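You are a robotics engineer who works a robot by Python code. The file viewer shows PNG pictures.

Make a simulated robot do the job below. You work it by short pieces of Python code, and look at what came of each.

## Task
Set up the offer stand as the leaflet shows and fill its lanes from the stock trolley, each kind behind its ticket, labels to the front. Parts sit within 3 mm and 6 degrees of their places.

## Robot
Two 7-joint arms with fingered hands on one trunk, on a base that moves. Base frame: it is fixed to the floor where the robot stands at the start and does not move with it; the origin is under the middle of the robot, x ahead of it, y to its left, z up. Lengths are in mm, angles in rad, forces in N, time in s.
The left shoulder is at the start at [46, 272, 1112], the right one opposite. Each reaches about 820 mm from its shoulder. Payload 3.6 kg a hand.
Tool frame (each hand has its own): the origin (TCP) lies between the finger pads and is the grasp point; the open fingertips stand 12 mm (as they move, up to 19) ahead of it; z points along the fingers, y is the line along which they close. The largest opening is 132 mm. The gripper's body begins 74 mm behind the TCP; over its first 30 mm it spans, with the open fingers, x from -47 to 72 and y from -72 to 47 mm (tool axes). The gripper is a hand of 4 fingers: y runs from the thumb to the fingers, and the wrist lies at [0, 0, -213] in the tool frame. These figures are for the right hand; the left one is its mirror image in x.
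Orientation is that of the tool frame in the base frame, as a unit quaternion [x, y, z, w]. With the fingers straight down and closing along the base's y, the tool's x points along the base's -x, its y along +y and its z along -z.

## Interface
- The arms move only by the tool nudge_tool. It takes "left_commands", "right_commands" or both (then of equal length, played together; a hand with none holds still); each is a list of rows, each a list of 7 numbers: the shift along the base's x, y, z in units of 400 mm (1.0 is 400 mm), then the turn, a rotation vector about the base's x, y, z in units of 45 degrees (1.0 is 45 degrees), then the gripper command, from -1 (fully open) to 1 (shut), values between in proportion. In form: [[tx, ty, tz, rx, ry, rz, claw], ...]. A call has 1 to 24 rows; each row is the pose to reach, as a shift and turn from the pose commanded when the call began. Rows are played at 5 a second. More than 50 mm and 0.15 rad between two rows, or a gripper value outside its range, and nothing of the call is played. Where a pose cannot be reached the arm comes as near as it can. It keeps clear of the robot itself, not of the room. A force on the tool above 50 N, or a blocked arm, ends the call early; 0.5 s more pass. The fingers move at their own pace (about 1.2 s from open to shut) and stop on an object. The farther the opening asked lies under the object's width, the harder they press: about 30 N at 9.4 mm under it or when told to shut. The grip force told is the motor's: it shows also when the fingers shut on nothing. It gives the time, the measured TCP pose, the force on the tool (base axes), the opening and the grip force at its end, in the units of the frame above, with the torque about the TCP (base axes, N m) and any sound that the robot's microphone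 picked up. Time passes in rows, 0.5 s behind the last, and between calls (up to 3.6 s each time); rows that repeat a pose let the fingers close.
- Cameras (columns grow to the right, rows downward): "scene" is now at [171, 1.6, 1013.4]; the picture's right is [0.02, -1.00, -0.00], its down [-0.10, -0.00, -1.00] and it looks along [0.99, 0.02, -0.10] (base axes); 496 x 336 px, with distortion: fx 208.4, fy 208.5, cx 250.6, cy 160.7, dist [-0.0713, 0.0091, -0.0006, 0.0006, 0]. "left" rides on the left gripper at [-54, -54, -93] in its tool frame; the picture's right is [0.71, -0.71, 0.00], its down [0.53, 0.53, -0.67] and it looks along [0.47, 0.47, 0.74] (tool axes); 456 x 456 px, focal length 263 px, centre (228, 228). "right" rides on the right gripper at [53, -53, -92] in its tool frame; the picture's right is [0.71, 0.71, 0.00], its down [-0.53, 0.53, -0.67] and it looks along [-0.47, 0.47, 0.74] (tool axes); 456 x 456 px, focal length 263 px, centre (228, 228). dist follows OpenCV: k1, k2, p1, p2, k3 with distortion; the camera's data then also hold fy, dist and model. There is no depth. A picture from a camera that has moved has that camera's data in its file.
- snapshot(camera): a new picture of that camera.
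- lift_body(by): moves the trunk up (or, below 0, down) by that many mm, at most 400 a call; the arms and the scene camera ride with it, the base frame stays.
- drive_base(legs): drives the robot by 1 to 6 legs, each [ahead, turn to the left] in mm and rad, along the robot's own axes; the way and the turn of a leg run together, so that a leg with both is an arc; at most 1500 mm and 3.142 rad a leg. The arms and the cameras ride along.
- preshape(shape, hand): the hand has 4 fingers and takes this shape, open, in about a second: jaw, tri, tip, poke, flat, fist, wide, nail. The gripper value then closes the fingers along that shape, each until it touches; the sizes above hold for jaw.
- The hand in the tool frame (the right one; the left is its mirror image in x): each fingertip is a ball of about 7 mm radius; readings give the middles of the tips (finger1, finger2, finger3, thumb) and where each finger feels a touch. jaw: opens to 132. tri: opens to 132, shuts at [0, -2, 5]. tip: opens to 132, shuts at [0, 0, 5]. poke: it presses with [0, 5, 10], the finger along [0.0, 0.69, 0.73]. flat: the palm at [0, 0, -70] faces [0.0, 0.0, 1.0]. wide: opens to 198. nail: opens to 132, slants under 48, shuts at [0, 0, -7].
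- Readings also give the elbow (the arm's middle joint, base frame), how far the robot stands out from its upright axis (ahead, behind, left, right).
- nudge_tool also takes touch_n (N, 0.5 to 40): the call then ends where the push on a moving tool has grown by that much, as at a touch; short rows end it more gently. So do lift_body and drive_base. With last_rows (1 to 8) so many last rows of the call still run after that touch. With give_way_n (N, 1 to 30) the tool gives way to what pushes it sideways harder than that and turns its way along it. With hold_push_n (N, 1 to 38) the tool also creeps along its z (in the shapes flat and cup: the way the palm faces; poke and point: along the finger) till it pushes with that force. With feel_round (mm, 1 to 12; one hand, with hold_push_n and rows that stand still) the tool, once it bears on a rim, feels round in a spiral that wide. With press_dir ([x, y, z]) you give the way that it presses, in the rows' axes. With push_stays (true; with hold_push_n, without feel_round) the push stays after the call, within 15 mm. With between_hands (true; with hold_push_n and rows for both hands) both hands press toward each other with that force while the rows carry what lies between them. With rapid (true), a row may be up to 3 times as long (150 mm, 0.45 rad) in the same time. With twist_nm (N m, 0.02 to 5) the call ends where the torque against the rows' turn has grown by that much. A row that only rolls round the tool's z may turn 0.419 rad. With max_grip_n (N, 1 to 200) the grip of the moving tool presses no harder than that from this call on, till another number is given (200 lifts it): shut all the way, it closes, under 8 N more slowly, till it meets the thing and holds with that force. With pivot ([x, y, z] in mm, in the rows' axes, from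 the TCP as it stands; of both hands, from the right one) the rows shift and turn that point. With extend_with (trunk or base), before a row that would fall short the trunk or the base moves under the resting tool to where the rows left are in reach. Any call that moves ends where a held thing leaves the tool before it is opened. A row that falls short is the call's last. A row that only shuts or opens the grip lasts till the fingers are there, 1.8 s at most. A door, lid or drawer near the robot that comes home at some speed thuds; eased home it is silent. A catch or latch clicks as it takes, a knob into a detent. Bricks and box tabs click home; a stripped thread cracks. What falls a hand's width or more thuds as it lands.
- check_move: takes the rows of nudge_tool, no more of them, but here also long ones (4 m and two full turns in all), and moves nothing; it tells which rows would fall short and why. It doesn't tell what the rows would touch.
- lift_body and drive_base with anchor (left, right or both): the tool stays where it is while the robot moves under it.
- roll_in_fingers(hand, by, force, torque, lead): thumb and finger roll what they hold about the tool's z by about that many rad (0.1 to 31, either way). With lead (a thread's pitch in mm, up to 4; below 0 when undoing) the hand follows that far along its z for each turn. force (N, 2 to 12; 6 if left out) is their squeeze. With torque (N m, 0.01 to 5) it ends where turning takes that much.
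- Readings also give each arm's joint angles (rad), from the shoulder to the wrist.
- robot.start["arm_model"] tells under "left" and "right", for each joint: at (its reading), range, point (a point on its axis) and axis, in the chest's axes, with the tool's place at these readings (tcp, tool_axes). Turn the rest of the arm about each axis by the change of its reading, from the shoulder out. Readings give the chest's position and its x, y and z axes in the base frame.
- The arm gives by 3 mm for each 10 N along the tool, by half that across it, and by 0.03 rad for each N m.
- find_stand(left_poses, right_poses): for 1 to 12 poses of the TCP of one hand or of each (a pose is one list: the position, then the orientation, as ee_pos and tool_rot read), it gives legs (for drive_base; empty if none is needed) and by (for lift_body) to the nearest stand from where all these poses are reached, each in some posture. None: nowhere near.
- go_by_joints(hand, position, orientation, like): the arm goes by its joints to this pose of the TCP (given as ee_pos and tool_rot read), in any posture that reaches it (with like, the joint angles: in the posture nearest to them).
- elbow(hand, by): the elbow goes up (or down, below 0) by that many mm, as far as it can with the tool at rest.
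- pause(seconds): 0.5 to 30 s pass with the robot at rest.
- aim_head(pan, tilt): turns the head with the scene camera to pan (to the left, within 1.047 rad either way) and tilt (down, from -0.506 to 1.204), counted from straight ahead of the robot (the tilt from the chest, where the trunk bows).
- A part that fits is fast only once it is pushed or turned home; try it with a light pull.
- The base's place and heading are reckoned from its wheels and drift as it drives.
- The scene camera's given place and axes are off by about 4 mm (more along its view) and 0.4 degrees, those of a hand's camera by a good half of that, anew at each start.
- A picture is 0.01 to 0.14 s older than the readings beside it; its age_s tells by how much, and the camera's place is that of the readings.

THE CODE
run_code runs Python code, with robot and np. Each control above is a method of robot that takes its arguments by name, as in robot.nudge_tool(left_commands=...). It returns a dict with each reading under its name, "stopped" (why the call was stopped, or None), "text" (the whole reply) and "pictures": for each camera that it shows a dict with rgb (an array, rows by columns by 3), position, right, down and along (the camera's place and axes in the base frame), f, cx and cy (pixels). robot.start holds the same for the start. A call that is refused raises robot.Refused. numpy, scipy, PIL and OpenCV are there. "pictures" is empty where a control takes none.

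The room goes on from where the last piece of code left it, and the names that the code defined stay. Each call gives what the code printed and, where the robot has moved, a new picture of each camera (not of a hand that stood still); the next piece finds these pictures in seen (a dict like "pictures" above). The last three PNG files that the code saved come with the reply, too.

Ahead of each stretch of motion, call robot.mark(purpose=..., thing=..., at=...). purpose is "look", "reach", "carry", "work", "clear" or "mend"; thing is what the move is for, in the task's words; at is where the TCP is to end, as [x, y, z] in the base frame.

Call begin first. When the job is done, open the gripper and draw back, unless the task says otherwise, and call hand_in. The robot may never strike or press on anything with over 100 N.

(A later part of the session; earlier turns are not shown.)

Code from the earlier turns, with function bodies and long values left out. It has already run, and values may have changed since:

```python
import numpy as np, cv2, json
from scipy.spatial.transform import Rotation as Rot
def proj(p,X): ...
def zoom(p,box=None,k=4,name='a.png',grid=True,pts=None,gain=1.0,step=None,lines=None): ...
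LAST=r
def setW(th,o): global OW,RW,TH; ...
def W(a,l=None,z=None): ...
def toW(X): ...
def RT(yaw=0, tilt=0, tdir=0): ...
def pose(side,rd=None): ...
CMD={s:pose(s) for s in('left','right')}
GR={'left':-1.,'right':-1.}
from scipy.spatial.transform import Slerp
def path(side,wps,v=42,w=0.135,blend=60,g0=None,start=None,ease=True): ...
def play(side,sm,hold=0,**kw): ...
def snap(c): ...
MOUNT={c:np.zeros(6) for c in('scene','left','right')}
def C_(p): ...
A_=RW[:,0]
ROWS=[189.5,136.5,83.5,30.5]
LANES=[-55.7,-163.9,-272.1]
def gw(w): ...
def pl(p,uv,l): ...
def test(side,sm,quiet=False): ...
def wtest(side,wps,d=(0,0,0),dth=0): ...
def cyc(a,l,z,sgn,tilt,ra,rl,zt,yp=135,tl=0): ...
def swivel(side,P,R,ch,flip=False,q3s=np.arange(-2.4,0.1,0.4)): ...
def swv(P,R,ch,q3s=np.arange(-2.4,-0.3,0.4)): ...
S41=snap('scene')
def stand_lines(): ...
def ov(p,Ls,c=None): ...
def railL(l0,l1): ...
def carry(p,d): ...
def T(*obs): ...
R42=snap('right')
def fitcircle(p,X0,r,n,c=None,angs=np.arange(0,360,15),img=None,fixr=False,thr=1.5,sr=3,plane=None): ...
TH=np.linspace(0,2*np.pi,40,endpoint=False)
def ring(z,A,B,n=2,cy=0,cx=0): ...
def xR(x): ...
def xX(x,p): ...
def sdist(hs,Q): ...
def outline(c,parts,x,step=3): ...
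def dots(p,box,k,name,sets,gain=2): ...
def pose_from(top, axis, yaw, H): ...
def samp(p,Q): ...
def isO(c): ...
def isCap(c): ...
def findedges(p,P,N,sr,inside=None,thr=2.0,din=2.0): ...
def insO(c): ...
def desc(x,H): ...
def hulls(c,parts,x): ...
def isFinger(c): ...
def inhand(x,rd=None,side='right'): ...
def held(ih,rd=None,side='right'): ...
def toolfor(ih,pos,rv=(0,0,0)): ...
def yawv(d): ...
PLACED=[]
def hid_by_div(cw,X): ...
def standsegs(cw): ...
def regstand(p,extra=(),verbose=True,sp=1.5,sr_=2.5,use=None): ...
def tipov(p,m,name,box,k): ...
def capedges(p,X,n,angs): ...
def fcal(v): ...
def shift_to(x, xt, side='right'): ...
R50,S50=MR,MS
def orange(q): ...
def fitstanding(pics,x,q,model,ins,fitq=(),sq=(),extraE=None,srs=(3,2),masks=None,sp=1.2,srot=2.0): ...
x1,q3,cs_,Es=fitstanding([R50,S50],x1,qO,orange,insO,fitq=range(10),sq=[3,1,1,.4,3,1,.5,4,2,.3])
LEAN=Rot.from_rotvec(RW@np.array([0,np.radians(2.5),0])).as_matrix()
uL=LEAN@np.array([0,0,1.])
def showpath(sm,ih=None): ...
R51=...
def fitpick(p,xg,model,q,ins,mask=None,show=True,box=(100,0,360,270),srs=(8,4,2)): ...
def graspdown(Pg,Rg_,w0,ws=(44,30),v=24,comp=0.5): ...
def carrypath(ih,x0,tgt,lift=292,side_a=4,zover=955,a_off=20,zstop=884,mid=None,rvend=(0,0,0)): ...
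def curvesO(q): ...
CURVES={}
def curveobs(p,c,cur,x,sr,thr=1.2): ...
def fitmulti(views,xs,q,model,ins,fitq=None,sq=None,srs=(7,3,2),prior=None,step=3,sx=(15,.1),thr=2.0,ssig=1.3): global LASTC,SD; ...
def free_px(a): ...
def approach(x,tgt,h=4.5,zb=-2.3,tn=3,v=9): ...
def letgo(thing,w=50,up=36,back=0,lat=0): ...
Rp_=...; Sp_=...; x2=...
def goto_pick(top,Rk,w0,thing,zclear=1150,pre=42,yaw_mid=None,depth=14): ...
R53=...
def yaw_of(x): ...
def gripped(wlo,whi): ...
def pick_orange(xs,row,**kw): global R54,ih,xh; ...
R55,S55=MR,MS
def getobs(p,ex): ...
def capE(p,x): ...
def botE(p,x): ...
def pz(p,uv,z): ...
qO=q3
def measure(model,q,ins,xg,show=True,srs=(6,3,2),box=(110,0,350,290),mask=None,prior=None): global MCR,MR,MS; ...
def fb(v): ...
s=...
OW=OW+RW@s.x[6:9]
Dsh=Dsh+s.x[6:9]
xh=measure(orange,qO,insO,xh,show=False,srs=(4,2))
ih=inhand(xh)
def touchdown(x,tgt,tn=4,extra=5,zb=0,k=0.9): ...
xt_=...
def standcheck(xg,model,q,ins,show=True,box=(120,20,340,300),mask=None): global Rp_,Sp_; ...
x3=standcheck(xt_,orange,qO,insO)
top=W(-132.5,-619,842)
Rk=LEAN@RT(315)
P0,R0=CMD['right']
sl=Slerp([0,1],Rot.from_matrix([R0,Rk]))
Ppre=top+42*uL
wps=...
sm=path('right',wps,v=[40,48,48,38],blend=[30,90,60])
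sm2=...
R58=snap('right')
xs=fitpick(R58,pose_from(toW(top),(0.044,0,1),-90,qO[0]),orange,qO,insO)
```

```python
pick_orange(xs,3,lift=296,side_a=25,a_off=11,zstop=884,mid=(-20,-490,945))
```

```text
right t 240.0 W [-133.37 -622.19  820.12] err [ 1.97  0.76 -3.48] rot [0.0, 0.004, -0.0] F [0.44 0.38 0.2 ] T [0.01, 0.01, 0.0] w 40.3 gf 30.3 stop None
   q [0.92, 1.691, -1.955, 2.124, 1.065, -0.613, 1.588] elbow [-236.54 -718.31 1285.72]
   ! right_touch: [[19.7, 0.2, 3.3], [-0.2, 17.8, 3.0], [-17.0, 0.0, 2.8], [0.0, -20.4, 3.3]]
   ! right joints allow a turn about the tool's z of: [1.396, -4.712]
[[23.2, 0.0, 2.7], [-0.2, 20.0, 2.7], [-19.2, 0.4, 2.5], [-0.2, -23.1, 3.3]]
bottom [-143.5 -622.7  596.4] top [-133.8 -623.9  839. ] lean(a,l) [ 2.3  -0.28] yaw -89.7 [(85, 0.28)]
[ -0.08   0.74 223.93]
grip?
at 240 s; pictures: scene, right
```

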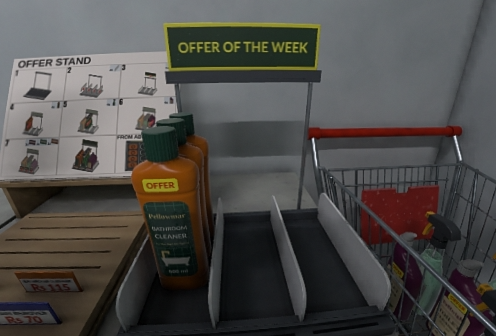

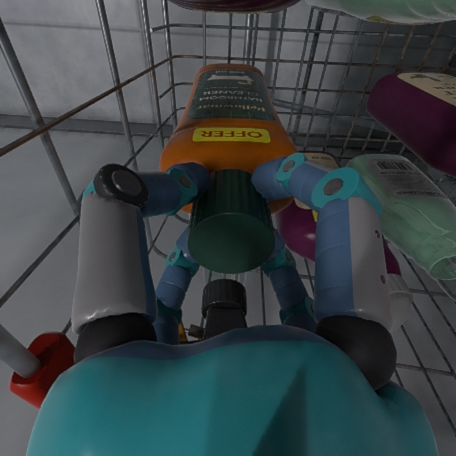

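```python
x0=held(ih)
sm=carrypath(ih,x0,(ROWS[3],LANES[0]),lift=298,side_a=25,a_off=11,zstop=884,mid=(-20,-490,945));showpath(sm,ih);t=test('right',sm)
if t.startswith('every'):
    robot.mark(purpose="carry",thing="orange bottle",at=W(ROWS[3],LANES[0],1080).tolist())
    play('right',sm,hold=1)
    xh=measure(orange,qO,insO,held(ih),srs=(12,6,3,2))
```

```text
[(-144, -624, 605), (-138, -624, 623), (-126, -624, 649), (-117, -624, 679), (-114, -624, 720), (-113, -624, 760), (-111, -624, 801), (-109, -624, 842), (-107, -623, 883), (-92, -601, 906), (-71, -570, 917), (-51, -538, 928), (-32, -504, 938), (-20, -466, 944), (-13, -426, 947), (-9, -385, 948), (-5, -345, 949), (-1, -304, 950), (3, -264, 951), (7, -223, 952), (11, -182, 953), (15, -141, 954), (19, -101, 954), (20, -79, 952), (20, -59, 946), (19, -56, 922), (19, -56, 897), (19, -56, 884)]
28 rows: every row is in reach
right t 248.3 W [  18.44  -53.15 1106.02] err [ 0.57  1.37 -1.91] rot [0.004, -0.0, -0.001] F [-1.07 -0.38 -5.9 ] T [-0.01, 0.0, 0.02] w 40.1 gf 30.5 stop None
   q [1.834, 0.25, -1.332, 1.538, 1.794, -1.504, 0.822] elbow [   9.93 -340.78 1334.52]
   ! right_touch: [[19.3, -0.2, 2.8], [0.7, 17.1, 1.7], [-16.2, 0.3, 3.0], [0.3, -19.0, 3.0]]
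   ! right joints allow a turn about the tool's z of: [2.269, -3.84]
right reg [ 0.3 -0.2 -0.8  0.  -0.1 -0.2] {'Bin': (2, 0.23), 'D1': (1, -0.19), 'D2': (7, -0.09), 'D3': (11, -0.0), 'Fin': (11, 0.0)}
bottom [ 20.  -54.6 881. ] top [  18.4  -53.1 1123.8] lean(a,l) [-0.37  0.35] yaw 1.8 [(72, 0.47)] [27]
at 248 s; pictures: scene, right, a.png
```

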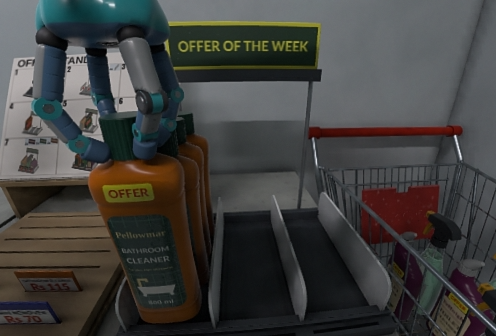

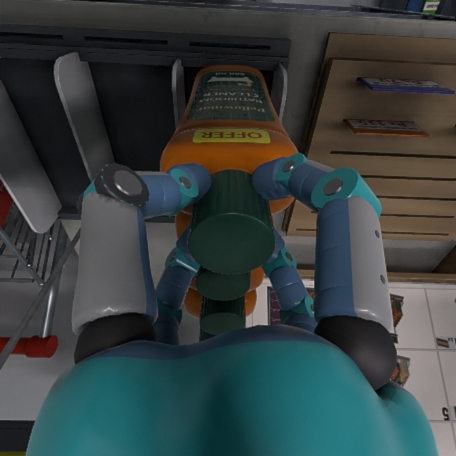

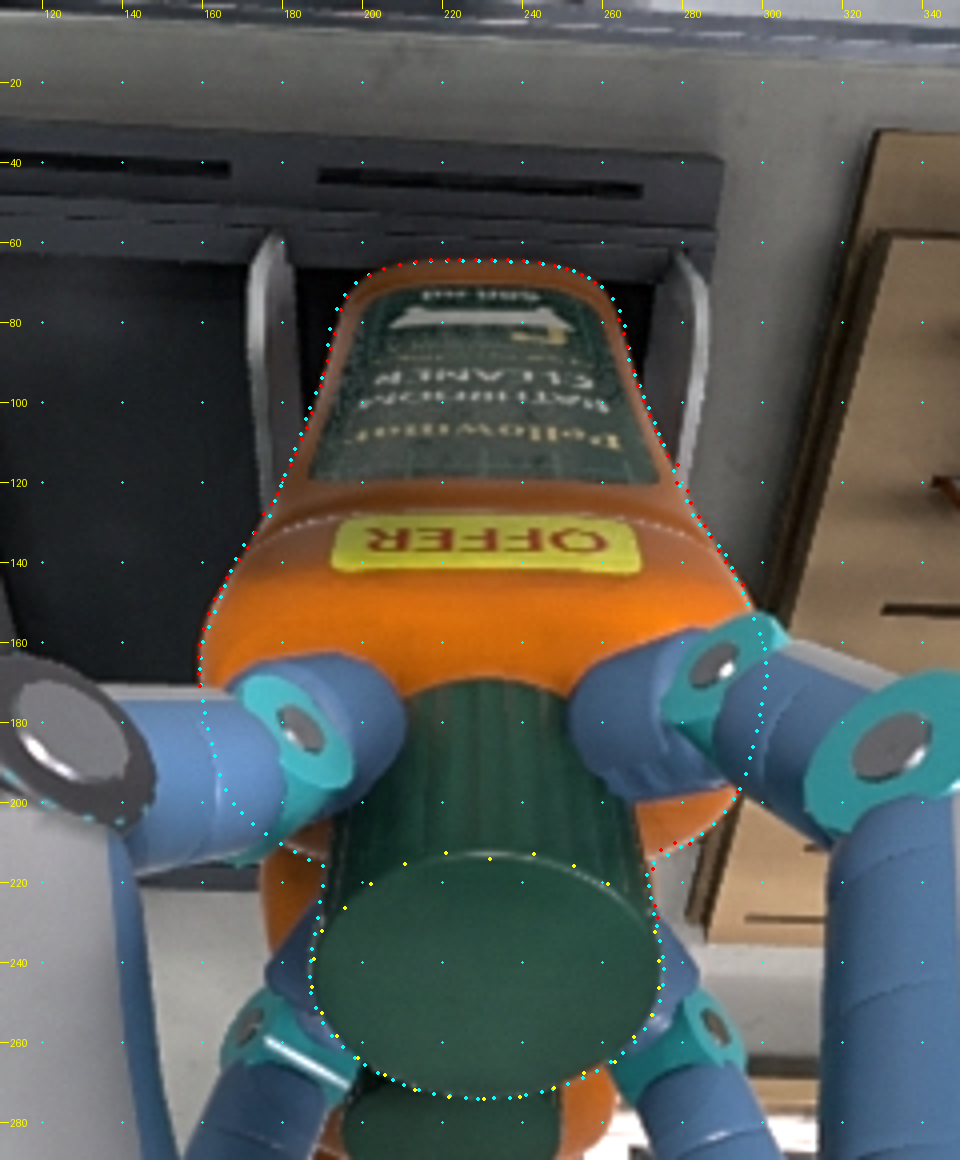

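```python
def approach(x,tgt,h=3.5,zb=0,tn=3,v=9,zmid=None):
    x=x.copy();x[2]+=zb
    P,R=shift_to(x,[tgt[0],tgt[1],853.5+h,0,0,0]);P0=CMD['right'][0]
    Pm=P+np.array([0,0,min(8,max(0,(P0-P)[2]*.35)) if zmid is None else zmid-853.5-h])
    sm=path('right',[(Pm,R,GR['right']),(P,R,GR['right'])],v=v,blend=3)
    t=test('right',sm,True)
    if not t.startswith('every'): print(t)
    return play('right',sm,hold=1,touch_n=tn)
ih=inhand(xh)
approach(xh,(ROWS[3],LANES[0]),zmid=876)
xh=measure(orange,qO,insO,held(ih),srs=(4,2))
```

```text
right t 250.3 W [  31.25  -55.82 1082.62] err [ 1.39  1.23 -1.31] rot [-0.004, -0.003, 0.002] F [-0.63  0.32 -4.5 ] T [-0.03, 0.02, -0.02] w 40.1 gf 29.8 stop None
   q [1.803, 0.243, -1.377, 1.51, 1.772, -1.466, 0.815] elbow [  13.07 -345.3  1323.02]
   ! right_touch: [[19.3, -0.1, 3.5], [-0.5, 17.2, 2.4], [-16.9, 0.4, 3.3], [-0.6, -19.0, 2.9]]
   ! right joints allow a turn about the tool's z of: [2.269, -3.84]
right reg [-0.2 -1.6 -1.8  1.1 -0.3 -0.4] {'Bin': (3, 0.11), 'D0': (1, -0.4), 'D1': (1, -0.1), 'D2': (6, -0.0), 'D3': (9, -0.1), 'Fin': (13, 0.01)}
bottom [ 32.9 -56.7 858.1] top [  30.9  -55.6 1100.9] lean(a,l) [-0.47  0.25] yaw 0.8 [(74, 0.34)] [27]
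at 250 s; pictures: scene, right, a.png
```

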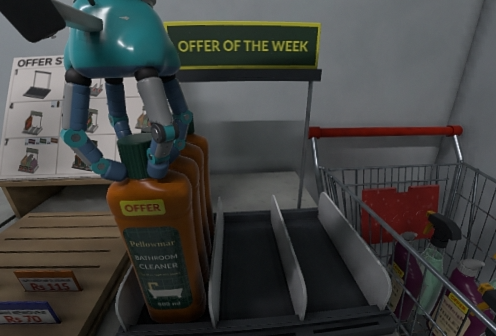

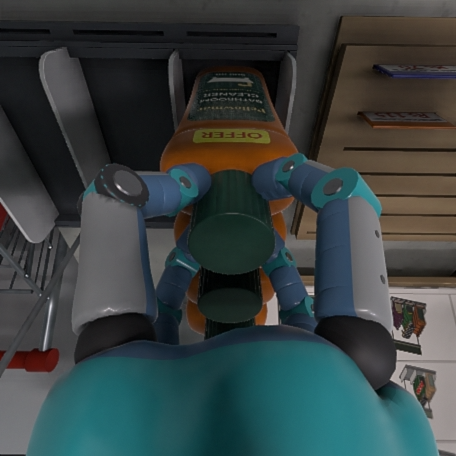

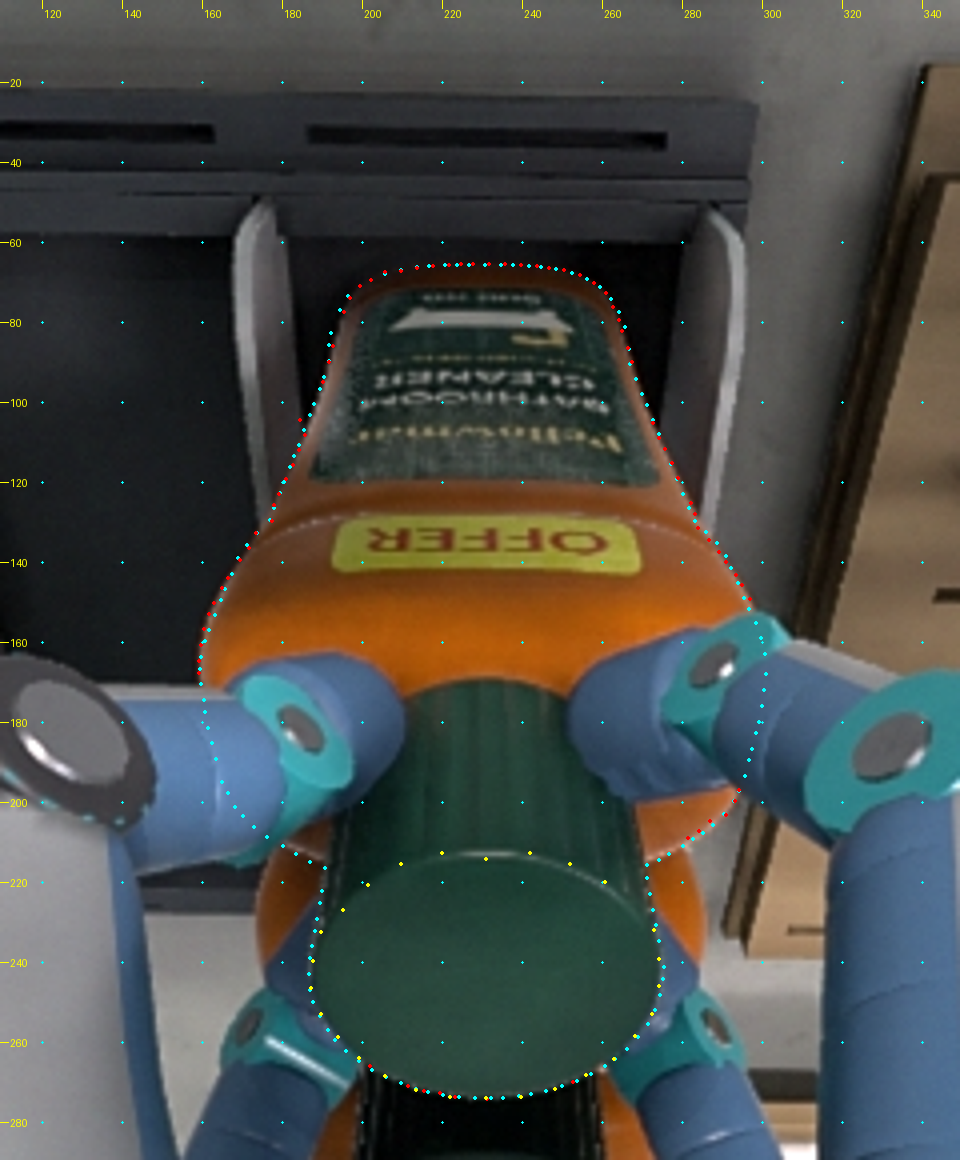

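```python
print('slot T1 ends',pz(MCR,(186.5,33),865.5),pz(MCR,(276.2,34.7),865.5),'T2L',pz(MCR,(163.2,32.7),865.5))
if touchdown(xh,(ROWS[3],LANES[0])):
    xt_=measure(orange,qO,insO,held(ih),srs=(4,2),show=False)
    if np.hypot(xt_[0]-ROWS[3],xt_[1]-LANES[0])<1.8:
        letgo('orange bottle',w=52,back=0,up=38)
        x4=standcheck(xt_,orange,qO,insO);R59=Rp_
```

```text
slot T1 ends [-18.08 -98.28 865.5 ] [-17.79 -12.25 865.5 ] T2L [ -18.05 -120.59  865.5 ]
right t 251.9 W [  28.94  -54.84 1079.32] err [0. 0. 0.] rot [0.0, 0.0, 0.0] F [-0.66 -0.41 -3.1 ] T [-0.01, -0.05, -0.04] w 40.1 gf 30.0 stop stopped in row 6 (right hand): the force on the tool changed by as much as was asked; the commanded pose now lies on the row's line, as far along as the tool got
   q [1.799, 0.237, -1.379, 1.515, 1.766, -1.463, 0.824] elbow [  10.97 -341.44 1322.12]
   ! right_touch: [[19.0, 0.0, 3.2], [0.2, 16.7, 2.0], [-17.6, 0.5, 3.3], [0.0, -18.3, 2.9]]
   ! right joints allow a turn about the tool's z of: [2.269, -3.84]
   ! stopped in row 6 (right hand): the force on the tool changed by as much as was asked; the commanded pose now lies on the row's line, as far along as the tool got
right reg [-0.1 -0.6 -0.5  0.6  0.  -0.5] {'Bin': (3, 0.03), 'D0': (1, -0.24), 'D1': (1, -0.18), 'D2': (6, -0.05), 'D3': (9, -0.01), 'Fin': (12, -0.0)}
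bottom [ 31.7 -55.8 854.8] top [  28.7  -54.7 1097.6] lean(a,l) [-0.71  0.27] yaw 1.5 [(71, 0.56)] [26]
right t 254.6 W [  27.01  -54.63 1118.32] err [-1.93  0.22  1.  ] rot [0.001, 0.002, -0.0] F [0.03 0.73 0.4 ] T [-0.01, 0.0, 0.0] w 51.4 gf 0.1 stop None
   q [1.848, 0.258, -1.321, 1.501, 1.817, -1.525, 0.812] elbow [   8.88 -339.8  1338.22]
   ! right joints allow a turn about the tool's z of: [2.269, -3.84]
right reg [ 0.3 -0.8 -0.   0.7  0.3  0.5] {'D0': (1, -0.4), 'D1': (1, -0.1), 'D2': (7, -0.0), 'D3': (11, -0.1), 'Fin': (15, -0.01)}
STANDING bottom [ 31.3 -55.5 854.8] top [  31.   -55.2 1097.6] lean(a,l) [-0.09  0.05] yaw 0.7 [(57, 0.48)]
at 255 s; pictures: scene, right, b.png
```

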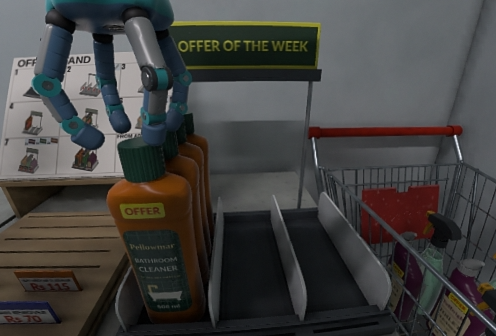

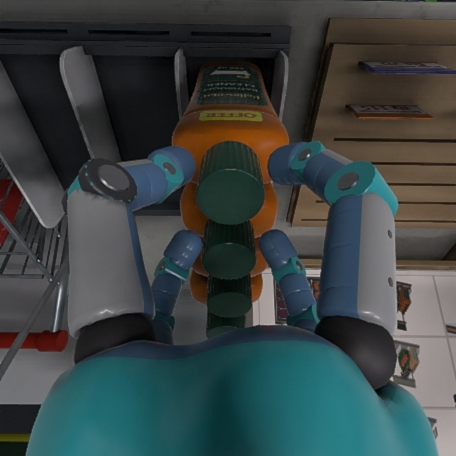

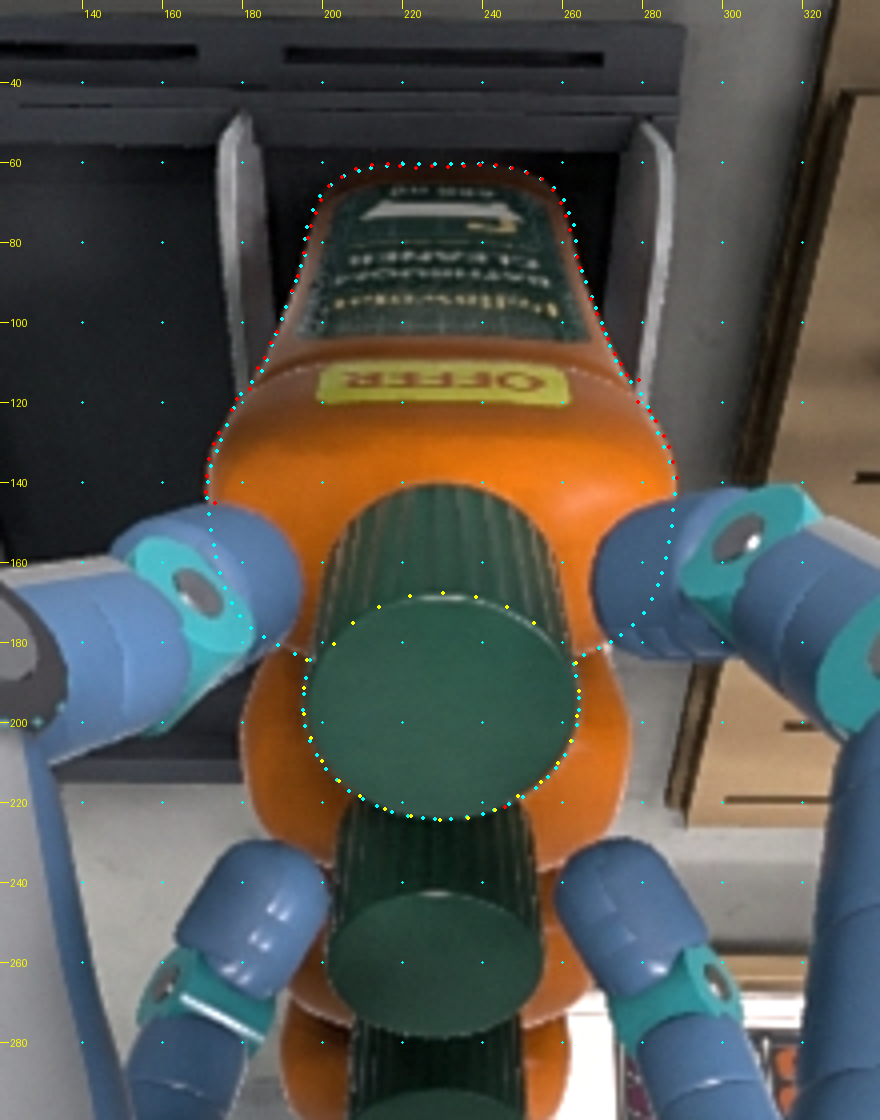

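```python
PLACED.append((orange(qO),x4.copy()))
c=regstand(R59,[],verbose=False)
for x in (x4,x3,x2):
    X,r,e,n=fitcircle(R59,xX(x,[0,0,244]),18.3,np.array([0,0,1.]),c=c,angs=np.arange(0,360,12),thr=.7,sr=3,fixr=True);print(toW(X),e,n)
zoom(R53,(160,150,300,320),7,'a.png',gain=3)
zoom(R58,(160,150,300,340),7,'b.png',gain=3)
zoom(R51,(260,40,456,250),6,'c.png',gain=2.2)
```

```text
[  31.17  -55.18 1097.5 ] 0.3191165544904206 30
[  82.95  -55.34 1097.5 ] 0.48951864072687856 30
[ 135.53  -54.1  1097.5 ] 0.5471422799315111 30
at 255 s; pictures: a.png, b.png, c.png
```

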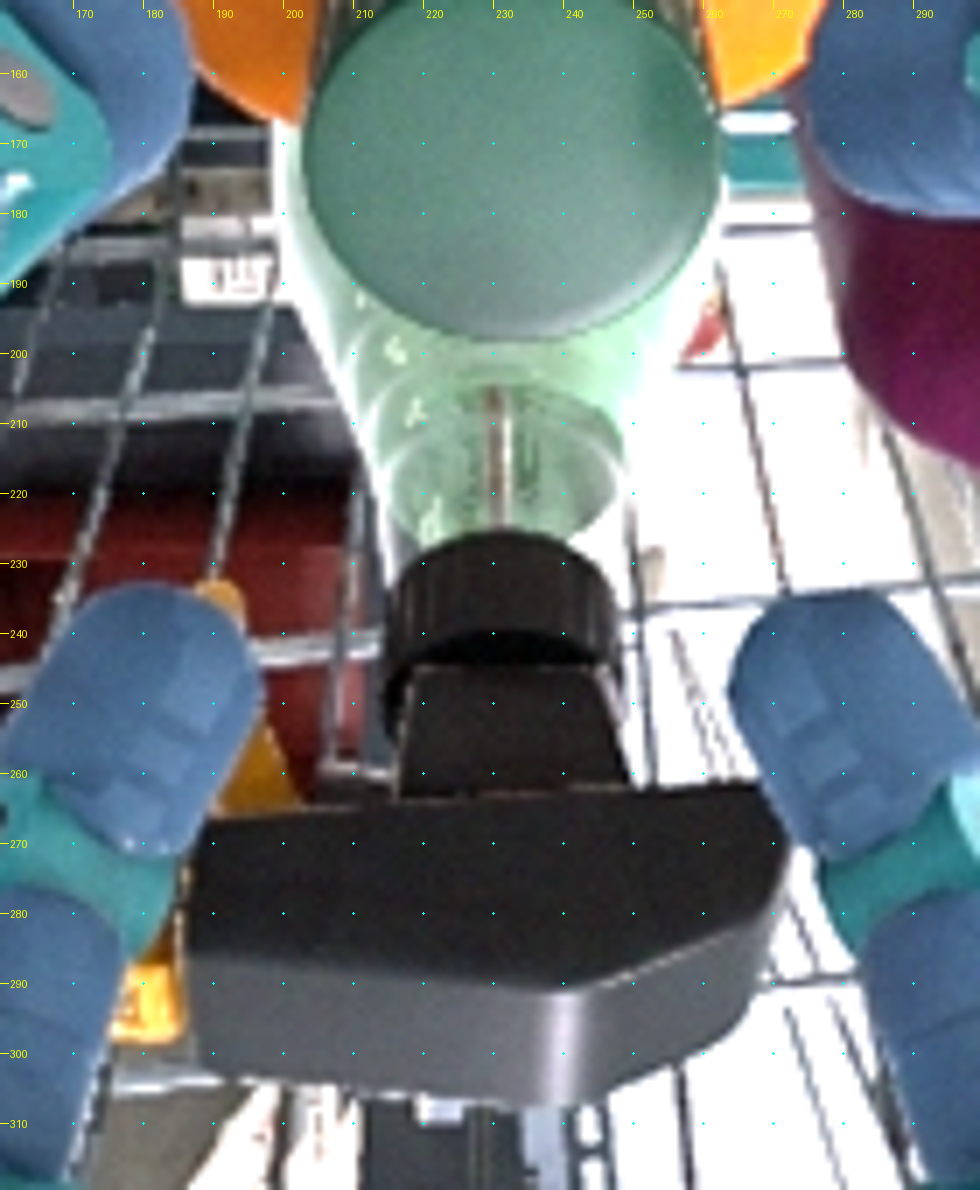

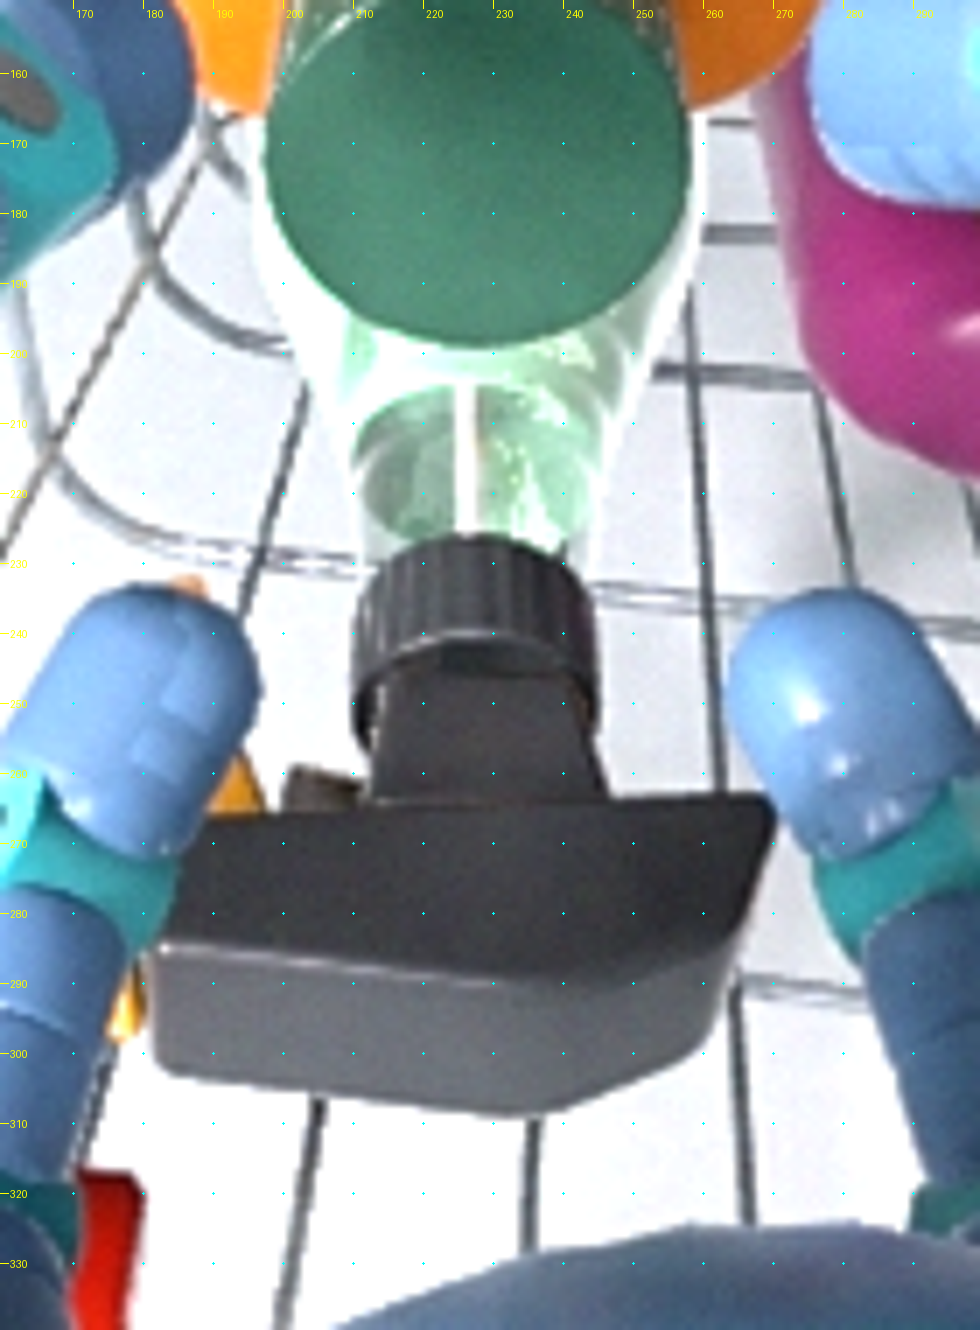

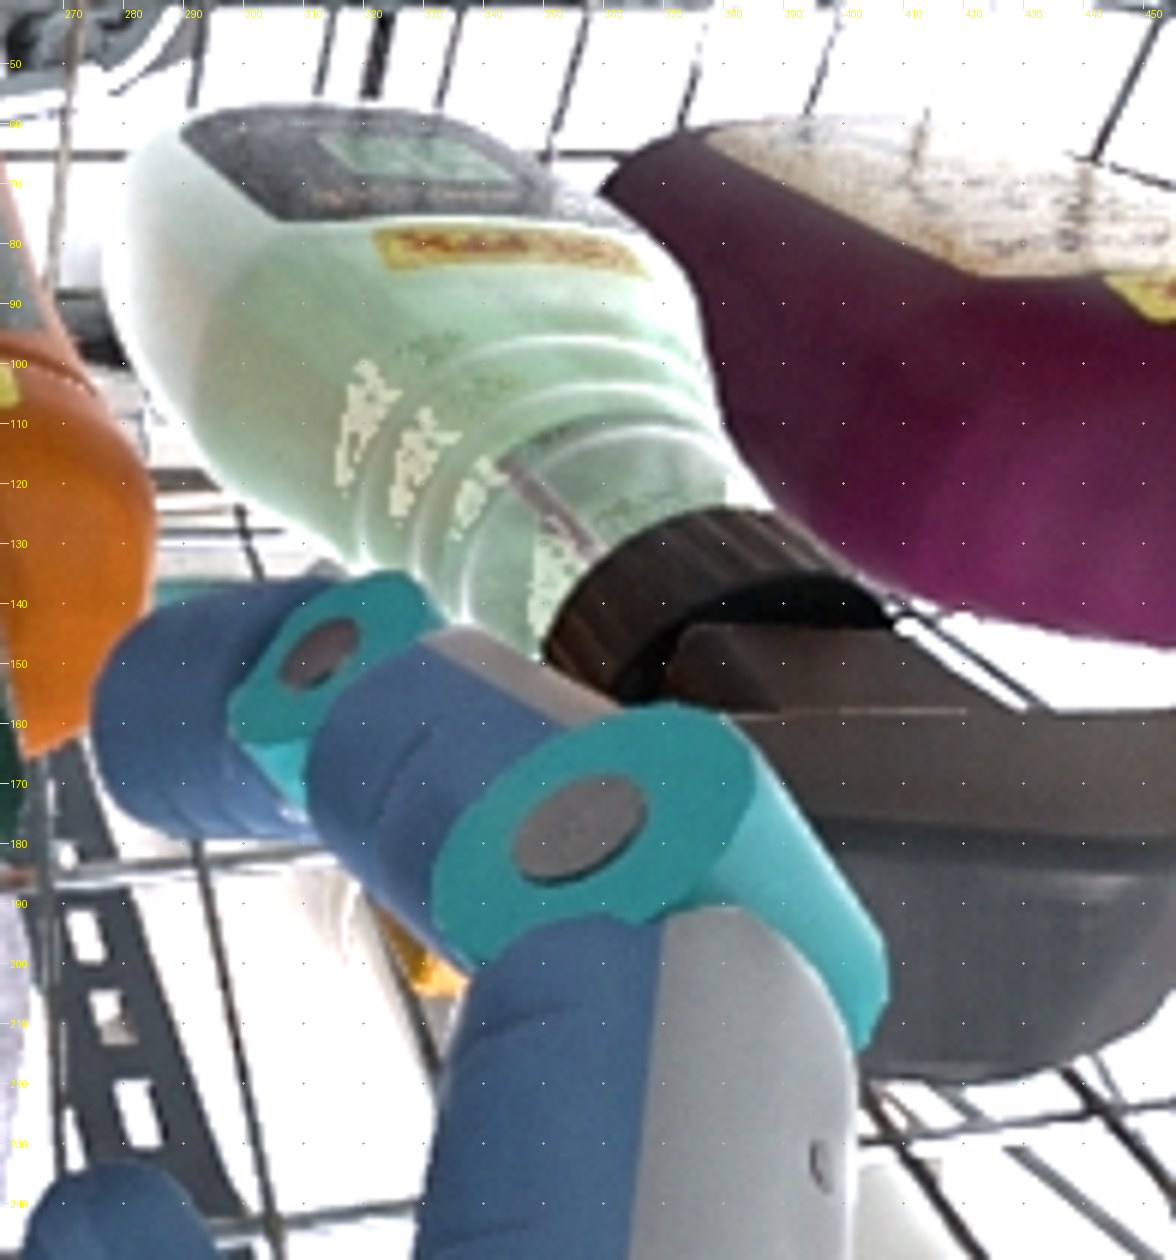

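```python
c58=C_(R58);c53=C_(R53)
print('G4 noz (old tri)',np.array([-170.99,-704.05,868.81])-Dsh)
for l in (-692,-696):
    print(l,[pl(c58,u,l).round(1).tolist() for u in [(184,266),(182.5,285),(236,289.5),(262,284),(270.5,265),(267,262.5),(212,263.5),(246,263.5),(215,246),(241,246)]])
    print('  far',[pl(c58,u,l-27).round(1).tolist() for u in [(183,303),(235,309),(260,300)]])
print('collar',[pl(c58,u,-707).round(1).tolist() for u in [(209.7,248),(245,248)]],[pl(c58,u,-690.5).round(1).tolist() for u in [(227,225.5),(227,240)]])
print('G3 noz',np.array([13.25,-526.33,857.7])-Dsh)
for l in (-539,):
    print(l,[pl(c53,u,l).round(1).tolist() for u in [(189,267),(186,286),(240,290),(268,280),(272,268),(268,262),(217,263.5),(250,262),(218.5,245),(245,244.5)]])
    print('  far',[pl(c53,u,l+27).round(1).tolist() for u in [(188,303),(240,307.5),(265,297)]])
print('collar',[pl(c53,u,-526).round(1).tolist() for u in [(214,248),(248.5,247)]],[pl(c53,u,-542.5).round(1).tolist() for u in [(231,225.3),(231,239.5)]])
c42=C_(R42)
print('G2 body',[pl(c42,u,-713).round(1).tolist() for u in [(131.5,63),(190.5,45),(134,80),(182,82),(135,93),(166,96)]])
print('G2 bottom',[pl(c42,u,-692).round(1).tolist() for u in [(150,32.3),(165,31.7),(180,32)]])
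```

```text
G4 noz (old tri) [-173.96 -702.98  872.03]
-692 [[-165.9, -692.0, 853.1], [-164.0, -692.0, 870.1], [-126.9, -692.0, 872.0], [-108.9, -692.0, 866.5], [-101.7, -692.0, 849.0], [-104.2, -692.0, 846.6], [-145.4, -692.0, 849.7], [-120.0, -692.0, 848.4], [-144.7, -692.0, 831.4], [-123.9, -692.0, 830.3]]
  far [[-167.2, -719.0, 867.4], [-127.0, -719.0, 870.5], [-107.8, -719.0, 861.8]]
-696 [[-166.9, -696.0, 849.8], [-165.0, -696.0, 867.2], [-126.9, -696.0, 869.1], [-108.4, -696.0, 863.5], [-101.1, -696.0, 845.5], [-103.6, -696.0, 843.2], [-145.9, -696.0, 846.3], [-119.8, -696.0, 845.0], [-145.2, -696.0, 827.5], [-123.8, -696.0, 826.4]]
  far [[-168.1, -723.0, 864.9], [-127.0, -723.0, 868.1], [-107.4, -723.0, 859.1]]
collar [[-150.8, -707.0, 819.4], [-120.0, -707.0, 817.9]] [[-136.3, -690.5, 807.7], [-135.4, -690.5, 825.6]]
G3 noz [  10.28 -525.26  860.92]
-539 [[-0.2, -539.0, 841.4], [0.8, -539.0, 859.3], [-38.4, -539.0, 864.4], [-59.9, -539.0, 856.5], [-64.7, -539.0, 845.2], [-62.6, -539.0, 839.0], [-22.1, -539.0, 838.8], [-48.3, -539.0, 838.4], [-23.5, -539.0, 818.3], [-46.0, -539.0, 818.7]]
  far [[2.4, -512.0, 856.3], [-39.3, -512.0, 862.1], [-60.5, -512.0, 853.3]]
collar [[-19.1, -526.0, 809.2], [-50.5, -526.0, 809.3]] [[-35.1, -542.5, 797.4], [-34.2, -542.5, 815.7]]
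G2 body [[13.5, -713.0, 668.0], [96.2, -713.0, 585.3], [33.3, -713.0, 727.9], [103.0, -713.0, 731.4], [44.9, -713.0, 767.0], [88.0, -713.0, 773.6]]
G2 bottom [[31.8, -692.0, 596.9], [56.4, -692.0, 592.7], [81.9, -692.0, 593.1]]
at 255 s; pictures: none, as the robot has not moved
```

```python
p=S55;cS=C_(p);Pt,Rt=pose('right',p['rd']);print(toW(Pt))
def handpts(w,rp=None):
    rt=w/2+7;rP=np.interp(w,[5,32,62,132],[44,46.3,49.5,55.5]);rD=np.interp(w,[5,32,62,132],[25,36,48,65])
    out=[]
    for d in ([1,0],[0,1],[-1,0],[0,-1]):
        d=np.array(d,float);out.append([np.r_[d*rt,5],np.r_[d*rD,-9],np.r_[d*rP,-35],np.r_[d*35,-74]])
    return np.array(out)
hp=handpts(29.5)
zoom(p,(70,0,230,170),7,'a.png',gain=1.5,lines=[[tuple(u) for u in proj(cS,Pt+f@Rt.T)] for f in hp]+[[tuple(u) for u in proj(cS,Pt+np.c_[44*np.cos(np.r_[TH,0]),44*np.sin(np.r_[TH,0]),np.full(41,-80)]@Rt.T)]])
c=regstand(R50,[],verbose=False)
zoom(R50,(0,200,456,456),3,'b.png',gain=2,lines=ov(R50,[[(231,-27,z),(231,-298,z)] for z in(1140,1161)]+[[(247,-27,1140),(247,-298,1140)]],c))
```

```text
[  61.33  -57.57 1107.72]
at 255 s; pictures: a.png, b.png
```

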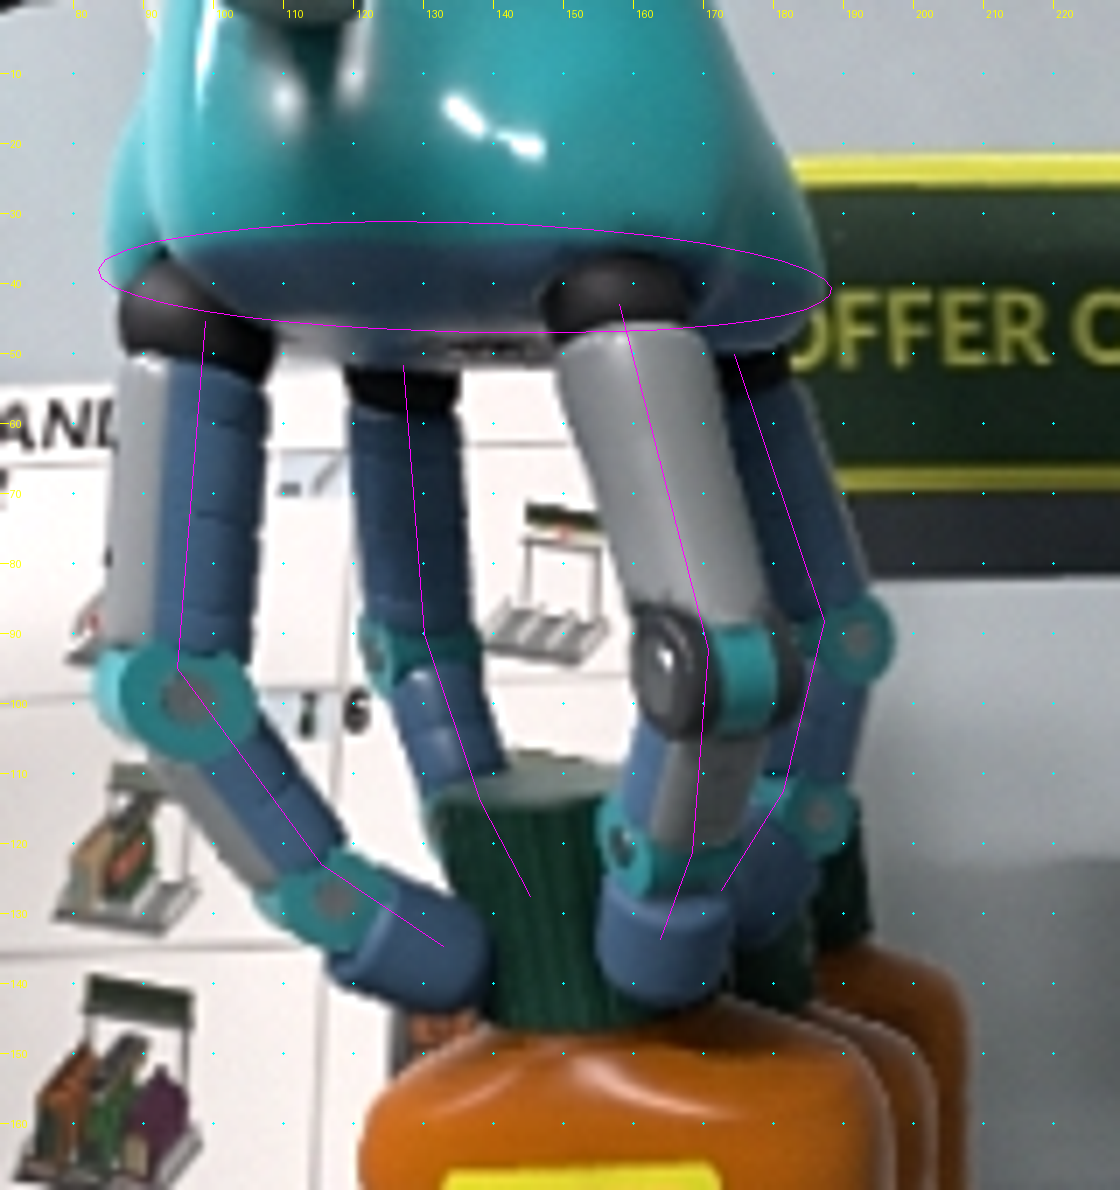

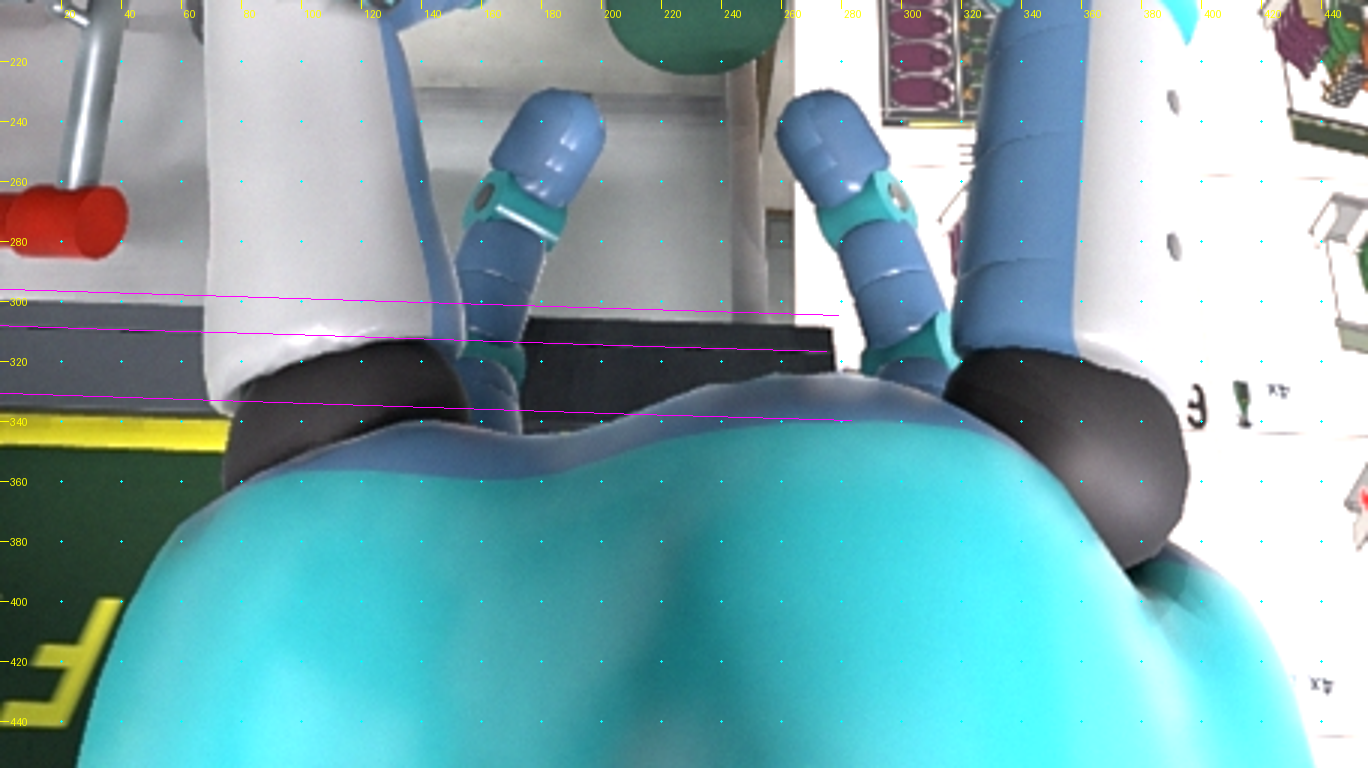

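```python
def prism(prof,hw):
    return np.array([[s*hw,y,z] for y,z in prof for s in(-1,1)],float)
def green(q):
    H,A,B,n,A0,B0,zw,A2,B2,A3,hw=q[:11]
    R_=[ring(0,A0-2,B0-2,n),ring(4,A0,B0,n),ring(zw*.45,A0+(A-A0)*.72,B0+(B-B0)*.72,n),ring(zw,A,B,n),ring(.5*(zw+140),A-(A-A2)*.3,B-(B-B2)*.3,n),ring(140,A2,B2,(n+2)/2),ring(178,A3,17+(B2-17)*.35,2),ring(H-64,15,15,2)]
    parts=[np.r_[a,b] for a,b in zip(R_[:-1],R_[1:])]
    parts.append(np.r_[ring(H-64,15.7,15.7),ring(H-46,15.7,15.7)])
    parts.append(prism([(-10,H-43),(11,H-43),(13,H-22),(-12.5,H-22)],11.5))
    parts.append(prism(HP+[0,H],hw))
    return parts
HP=np.array([(-32,-21),(-31.5,-3.8),(6.5,0),(25.5,-5.8),(32.5,-21),(30.5,-24.5),(-12,-23)],float)
def curvesG(q):
    H,hw=q[0],q[10];X=[];Tn=[]
    def seg(a,b,n):
        for t in np.linspace(.12,.88,n): X.append(a+(b-a)*t);Tn.append((b-a)/np.linalg.norm(b-a))
    for s in(-1,1): seg(np.array([s*hw,HP[1,0],H+HP[1,1]]),np.array([s*hw,HP[2,0],H+HP[2,1]]),6);seg(np.array([s*hw,HP[2,0],H+HP[2,1]]),np.array([s*hw,HP[3,0],H+HP[3,1]]),3)
    seg(np.array([-hw,HP[1,0],H+HP[1,1]]),np.array([hw,HP[1,0],H+HP[1,1]]),3)
    return np.array(X),np.array(Tn)
CURVES['green']=curvesG
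qG=np.array([274,43,24.5,2.5,36,21.5,70,33,22,21,12.3])
def gx(a,l,zt,yaw): return pose_from((a,l,zt),(0.044,0,1),yaw,qG[0])
XG={1:gx(171,-621,856,92),2:gx(72,-715,861,88),3:gx(-32.5,-526,865,90),4:gx(-133.5,-705,872,-90)}
def gov(p,ks,c=None,step=3): return [(outline(c or C_(p),green(qG),XG[k],step)[0],'cyan') for k in ks]
dots(R42,(90,0,300,160),6,'a.png',gov(R42,[1,2]))
dots(S41,(220,40,420,220),6,'b.png',gov(S41,[1,2,3,4],step=2))
dots(R51,(260,40,456,250),6,'c.png',gov(R51,[3]))
```

```text
at 255 s; pictures: a.png, b.png, c.png
```

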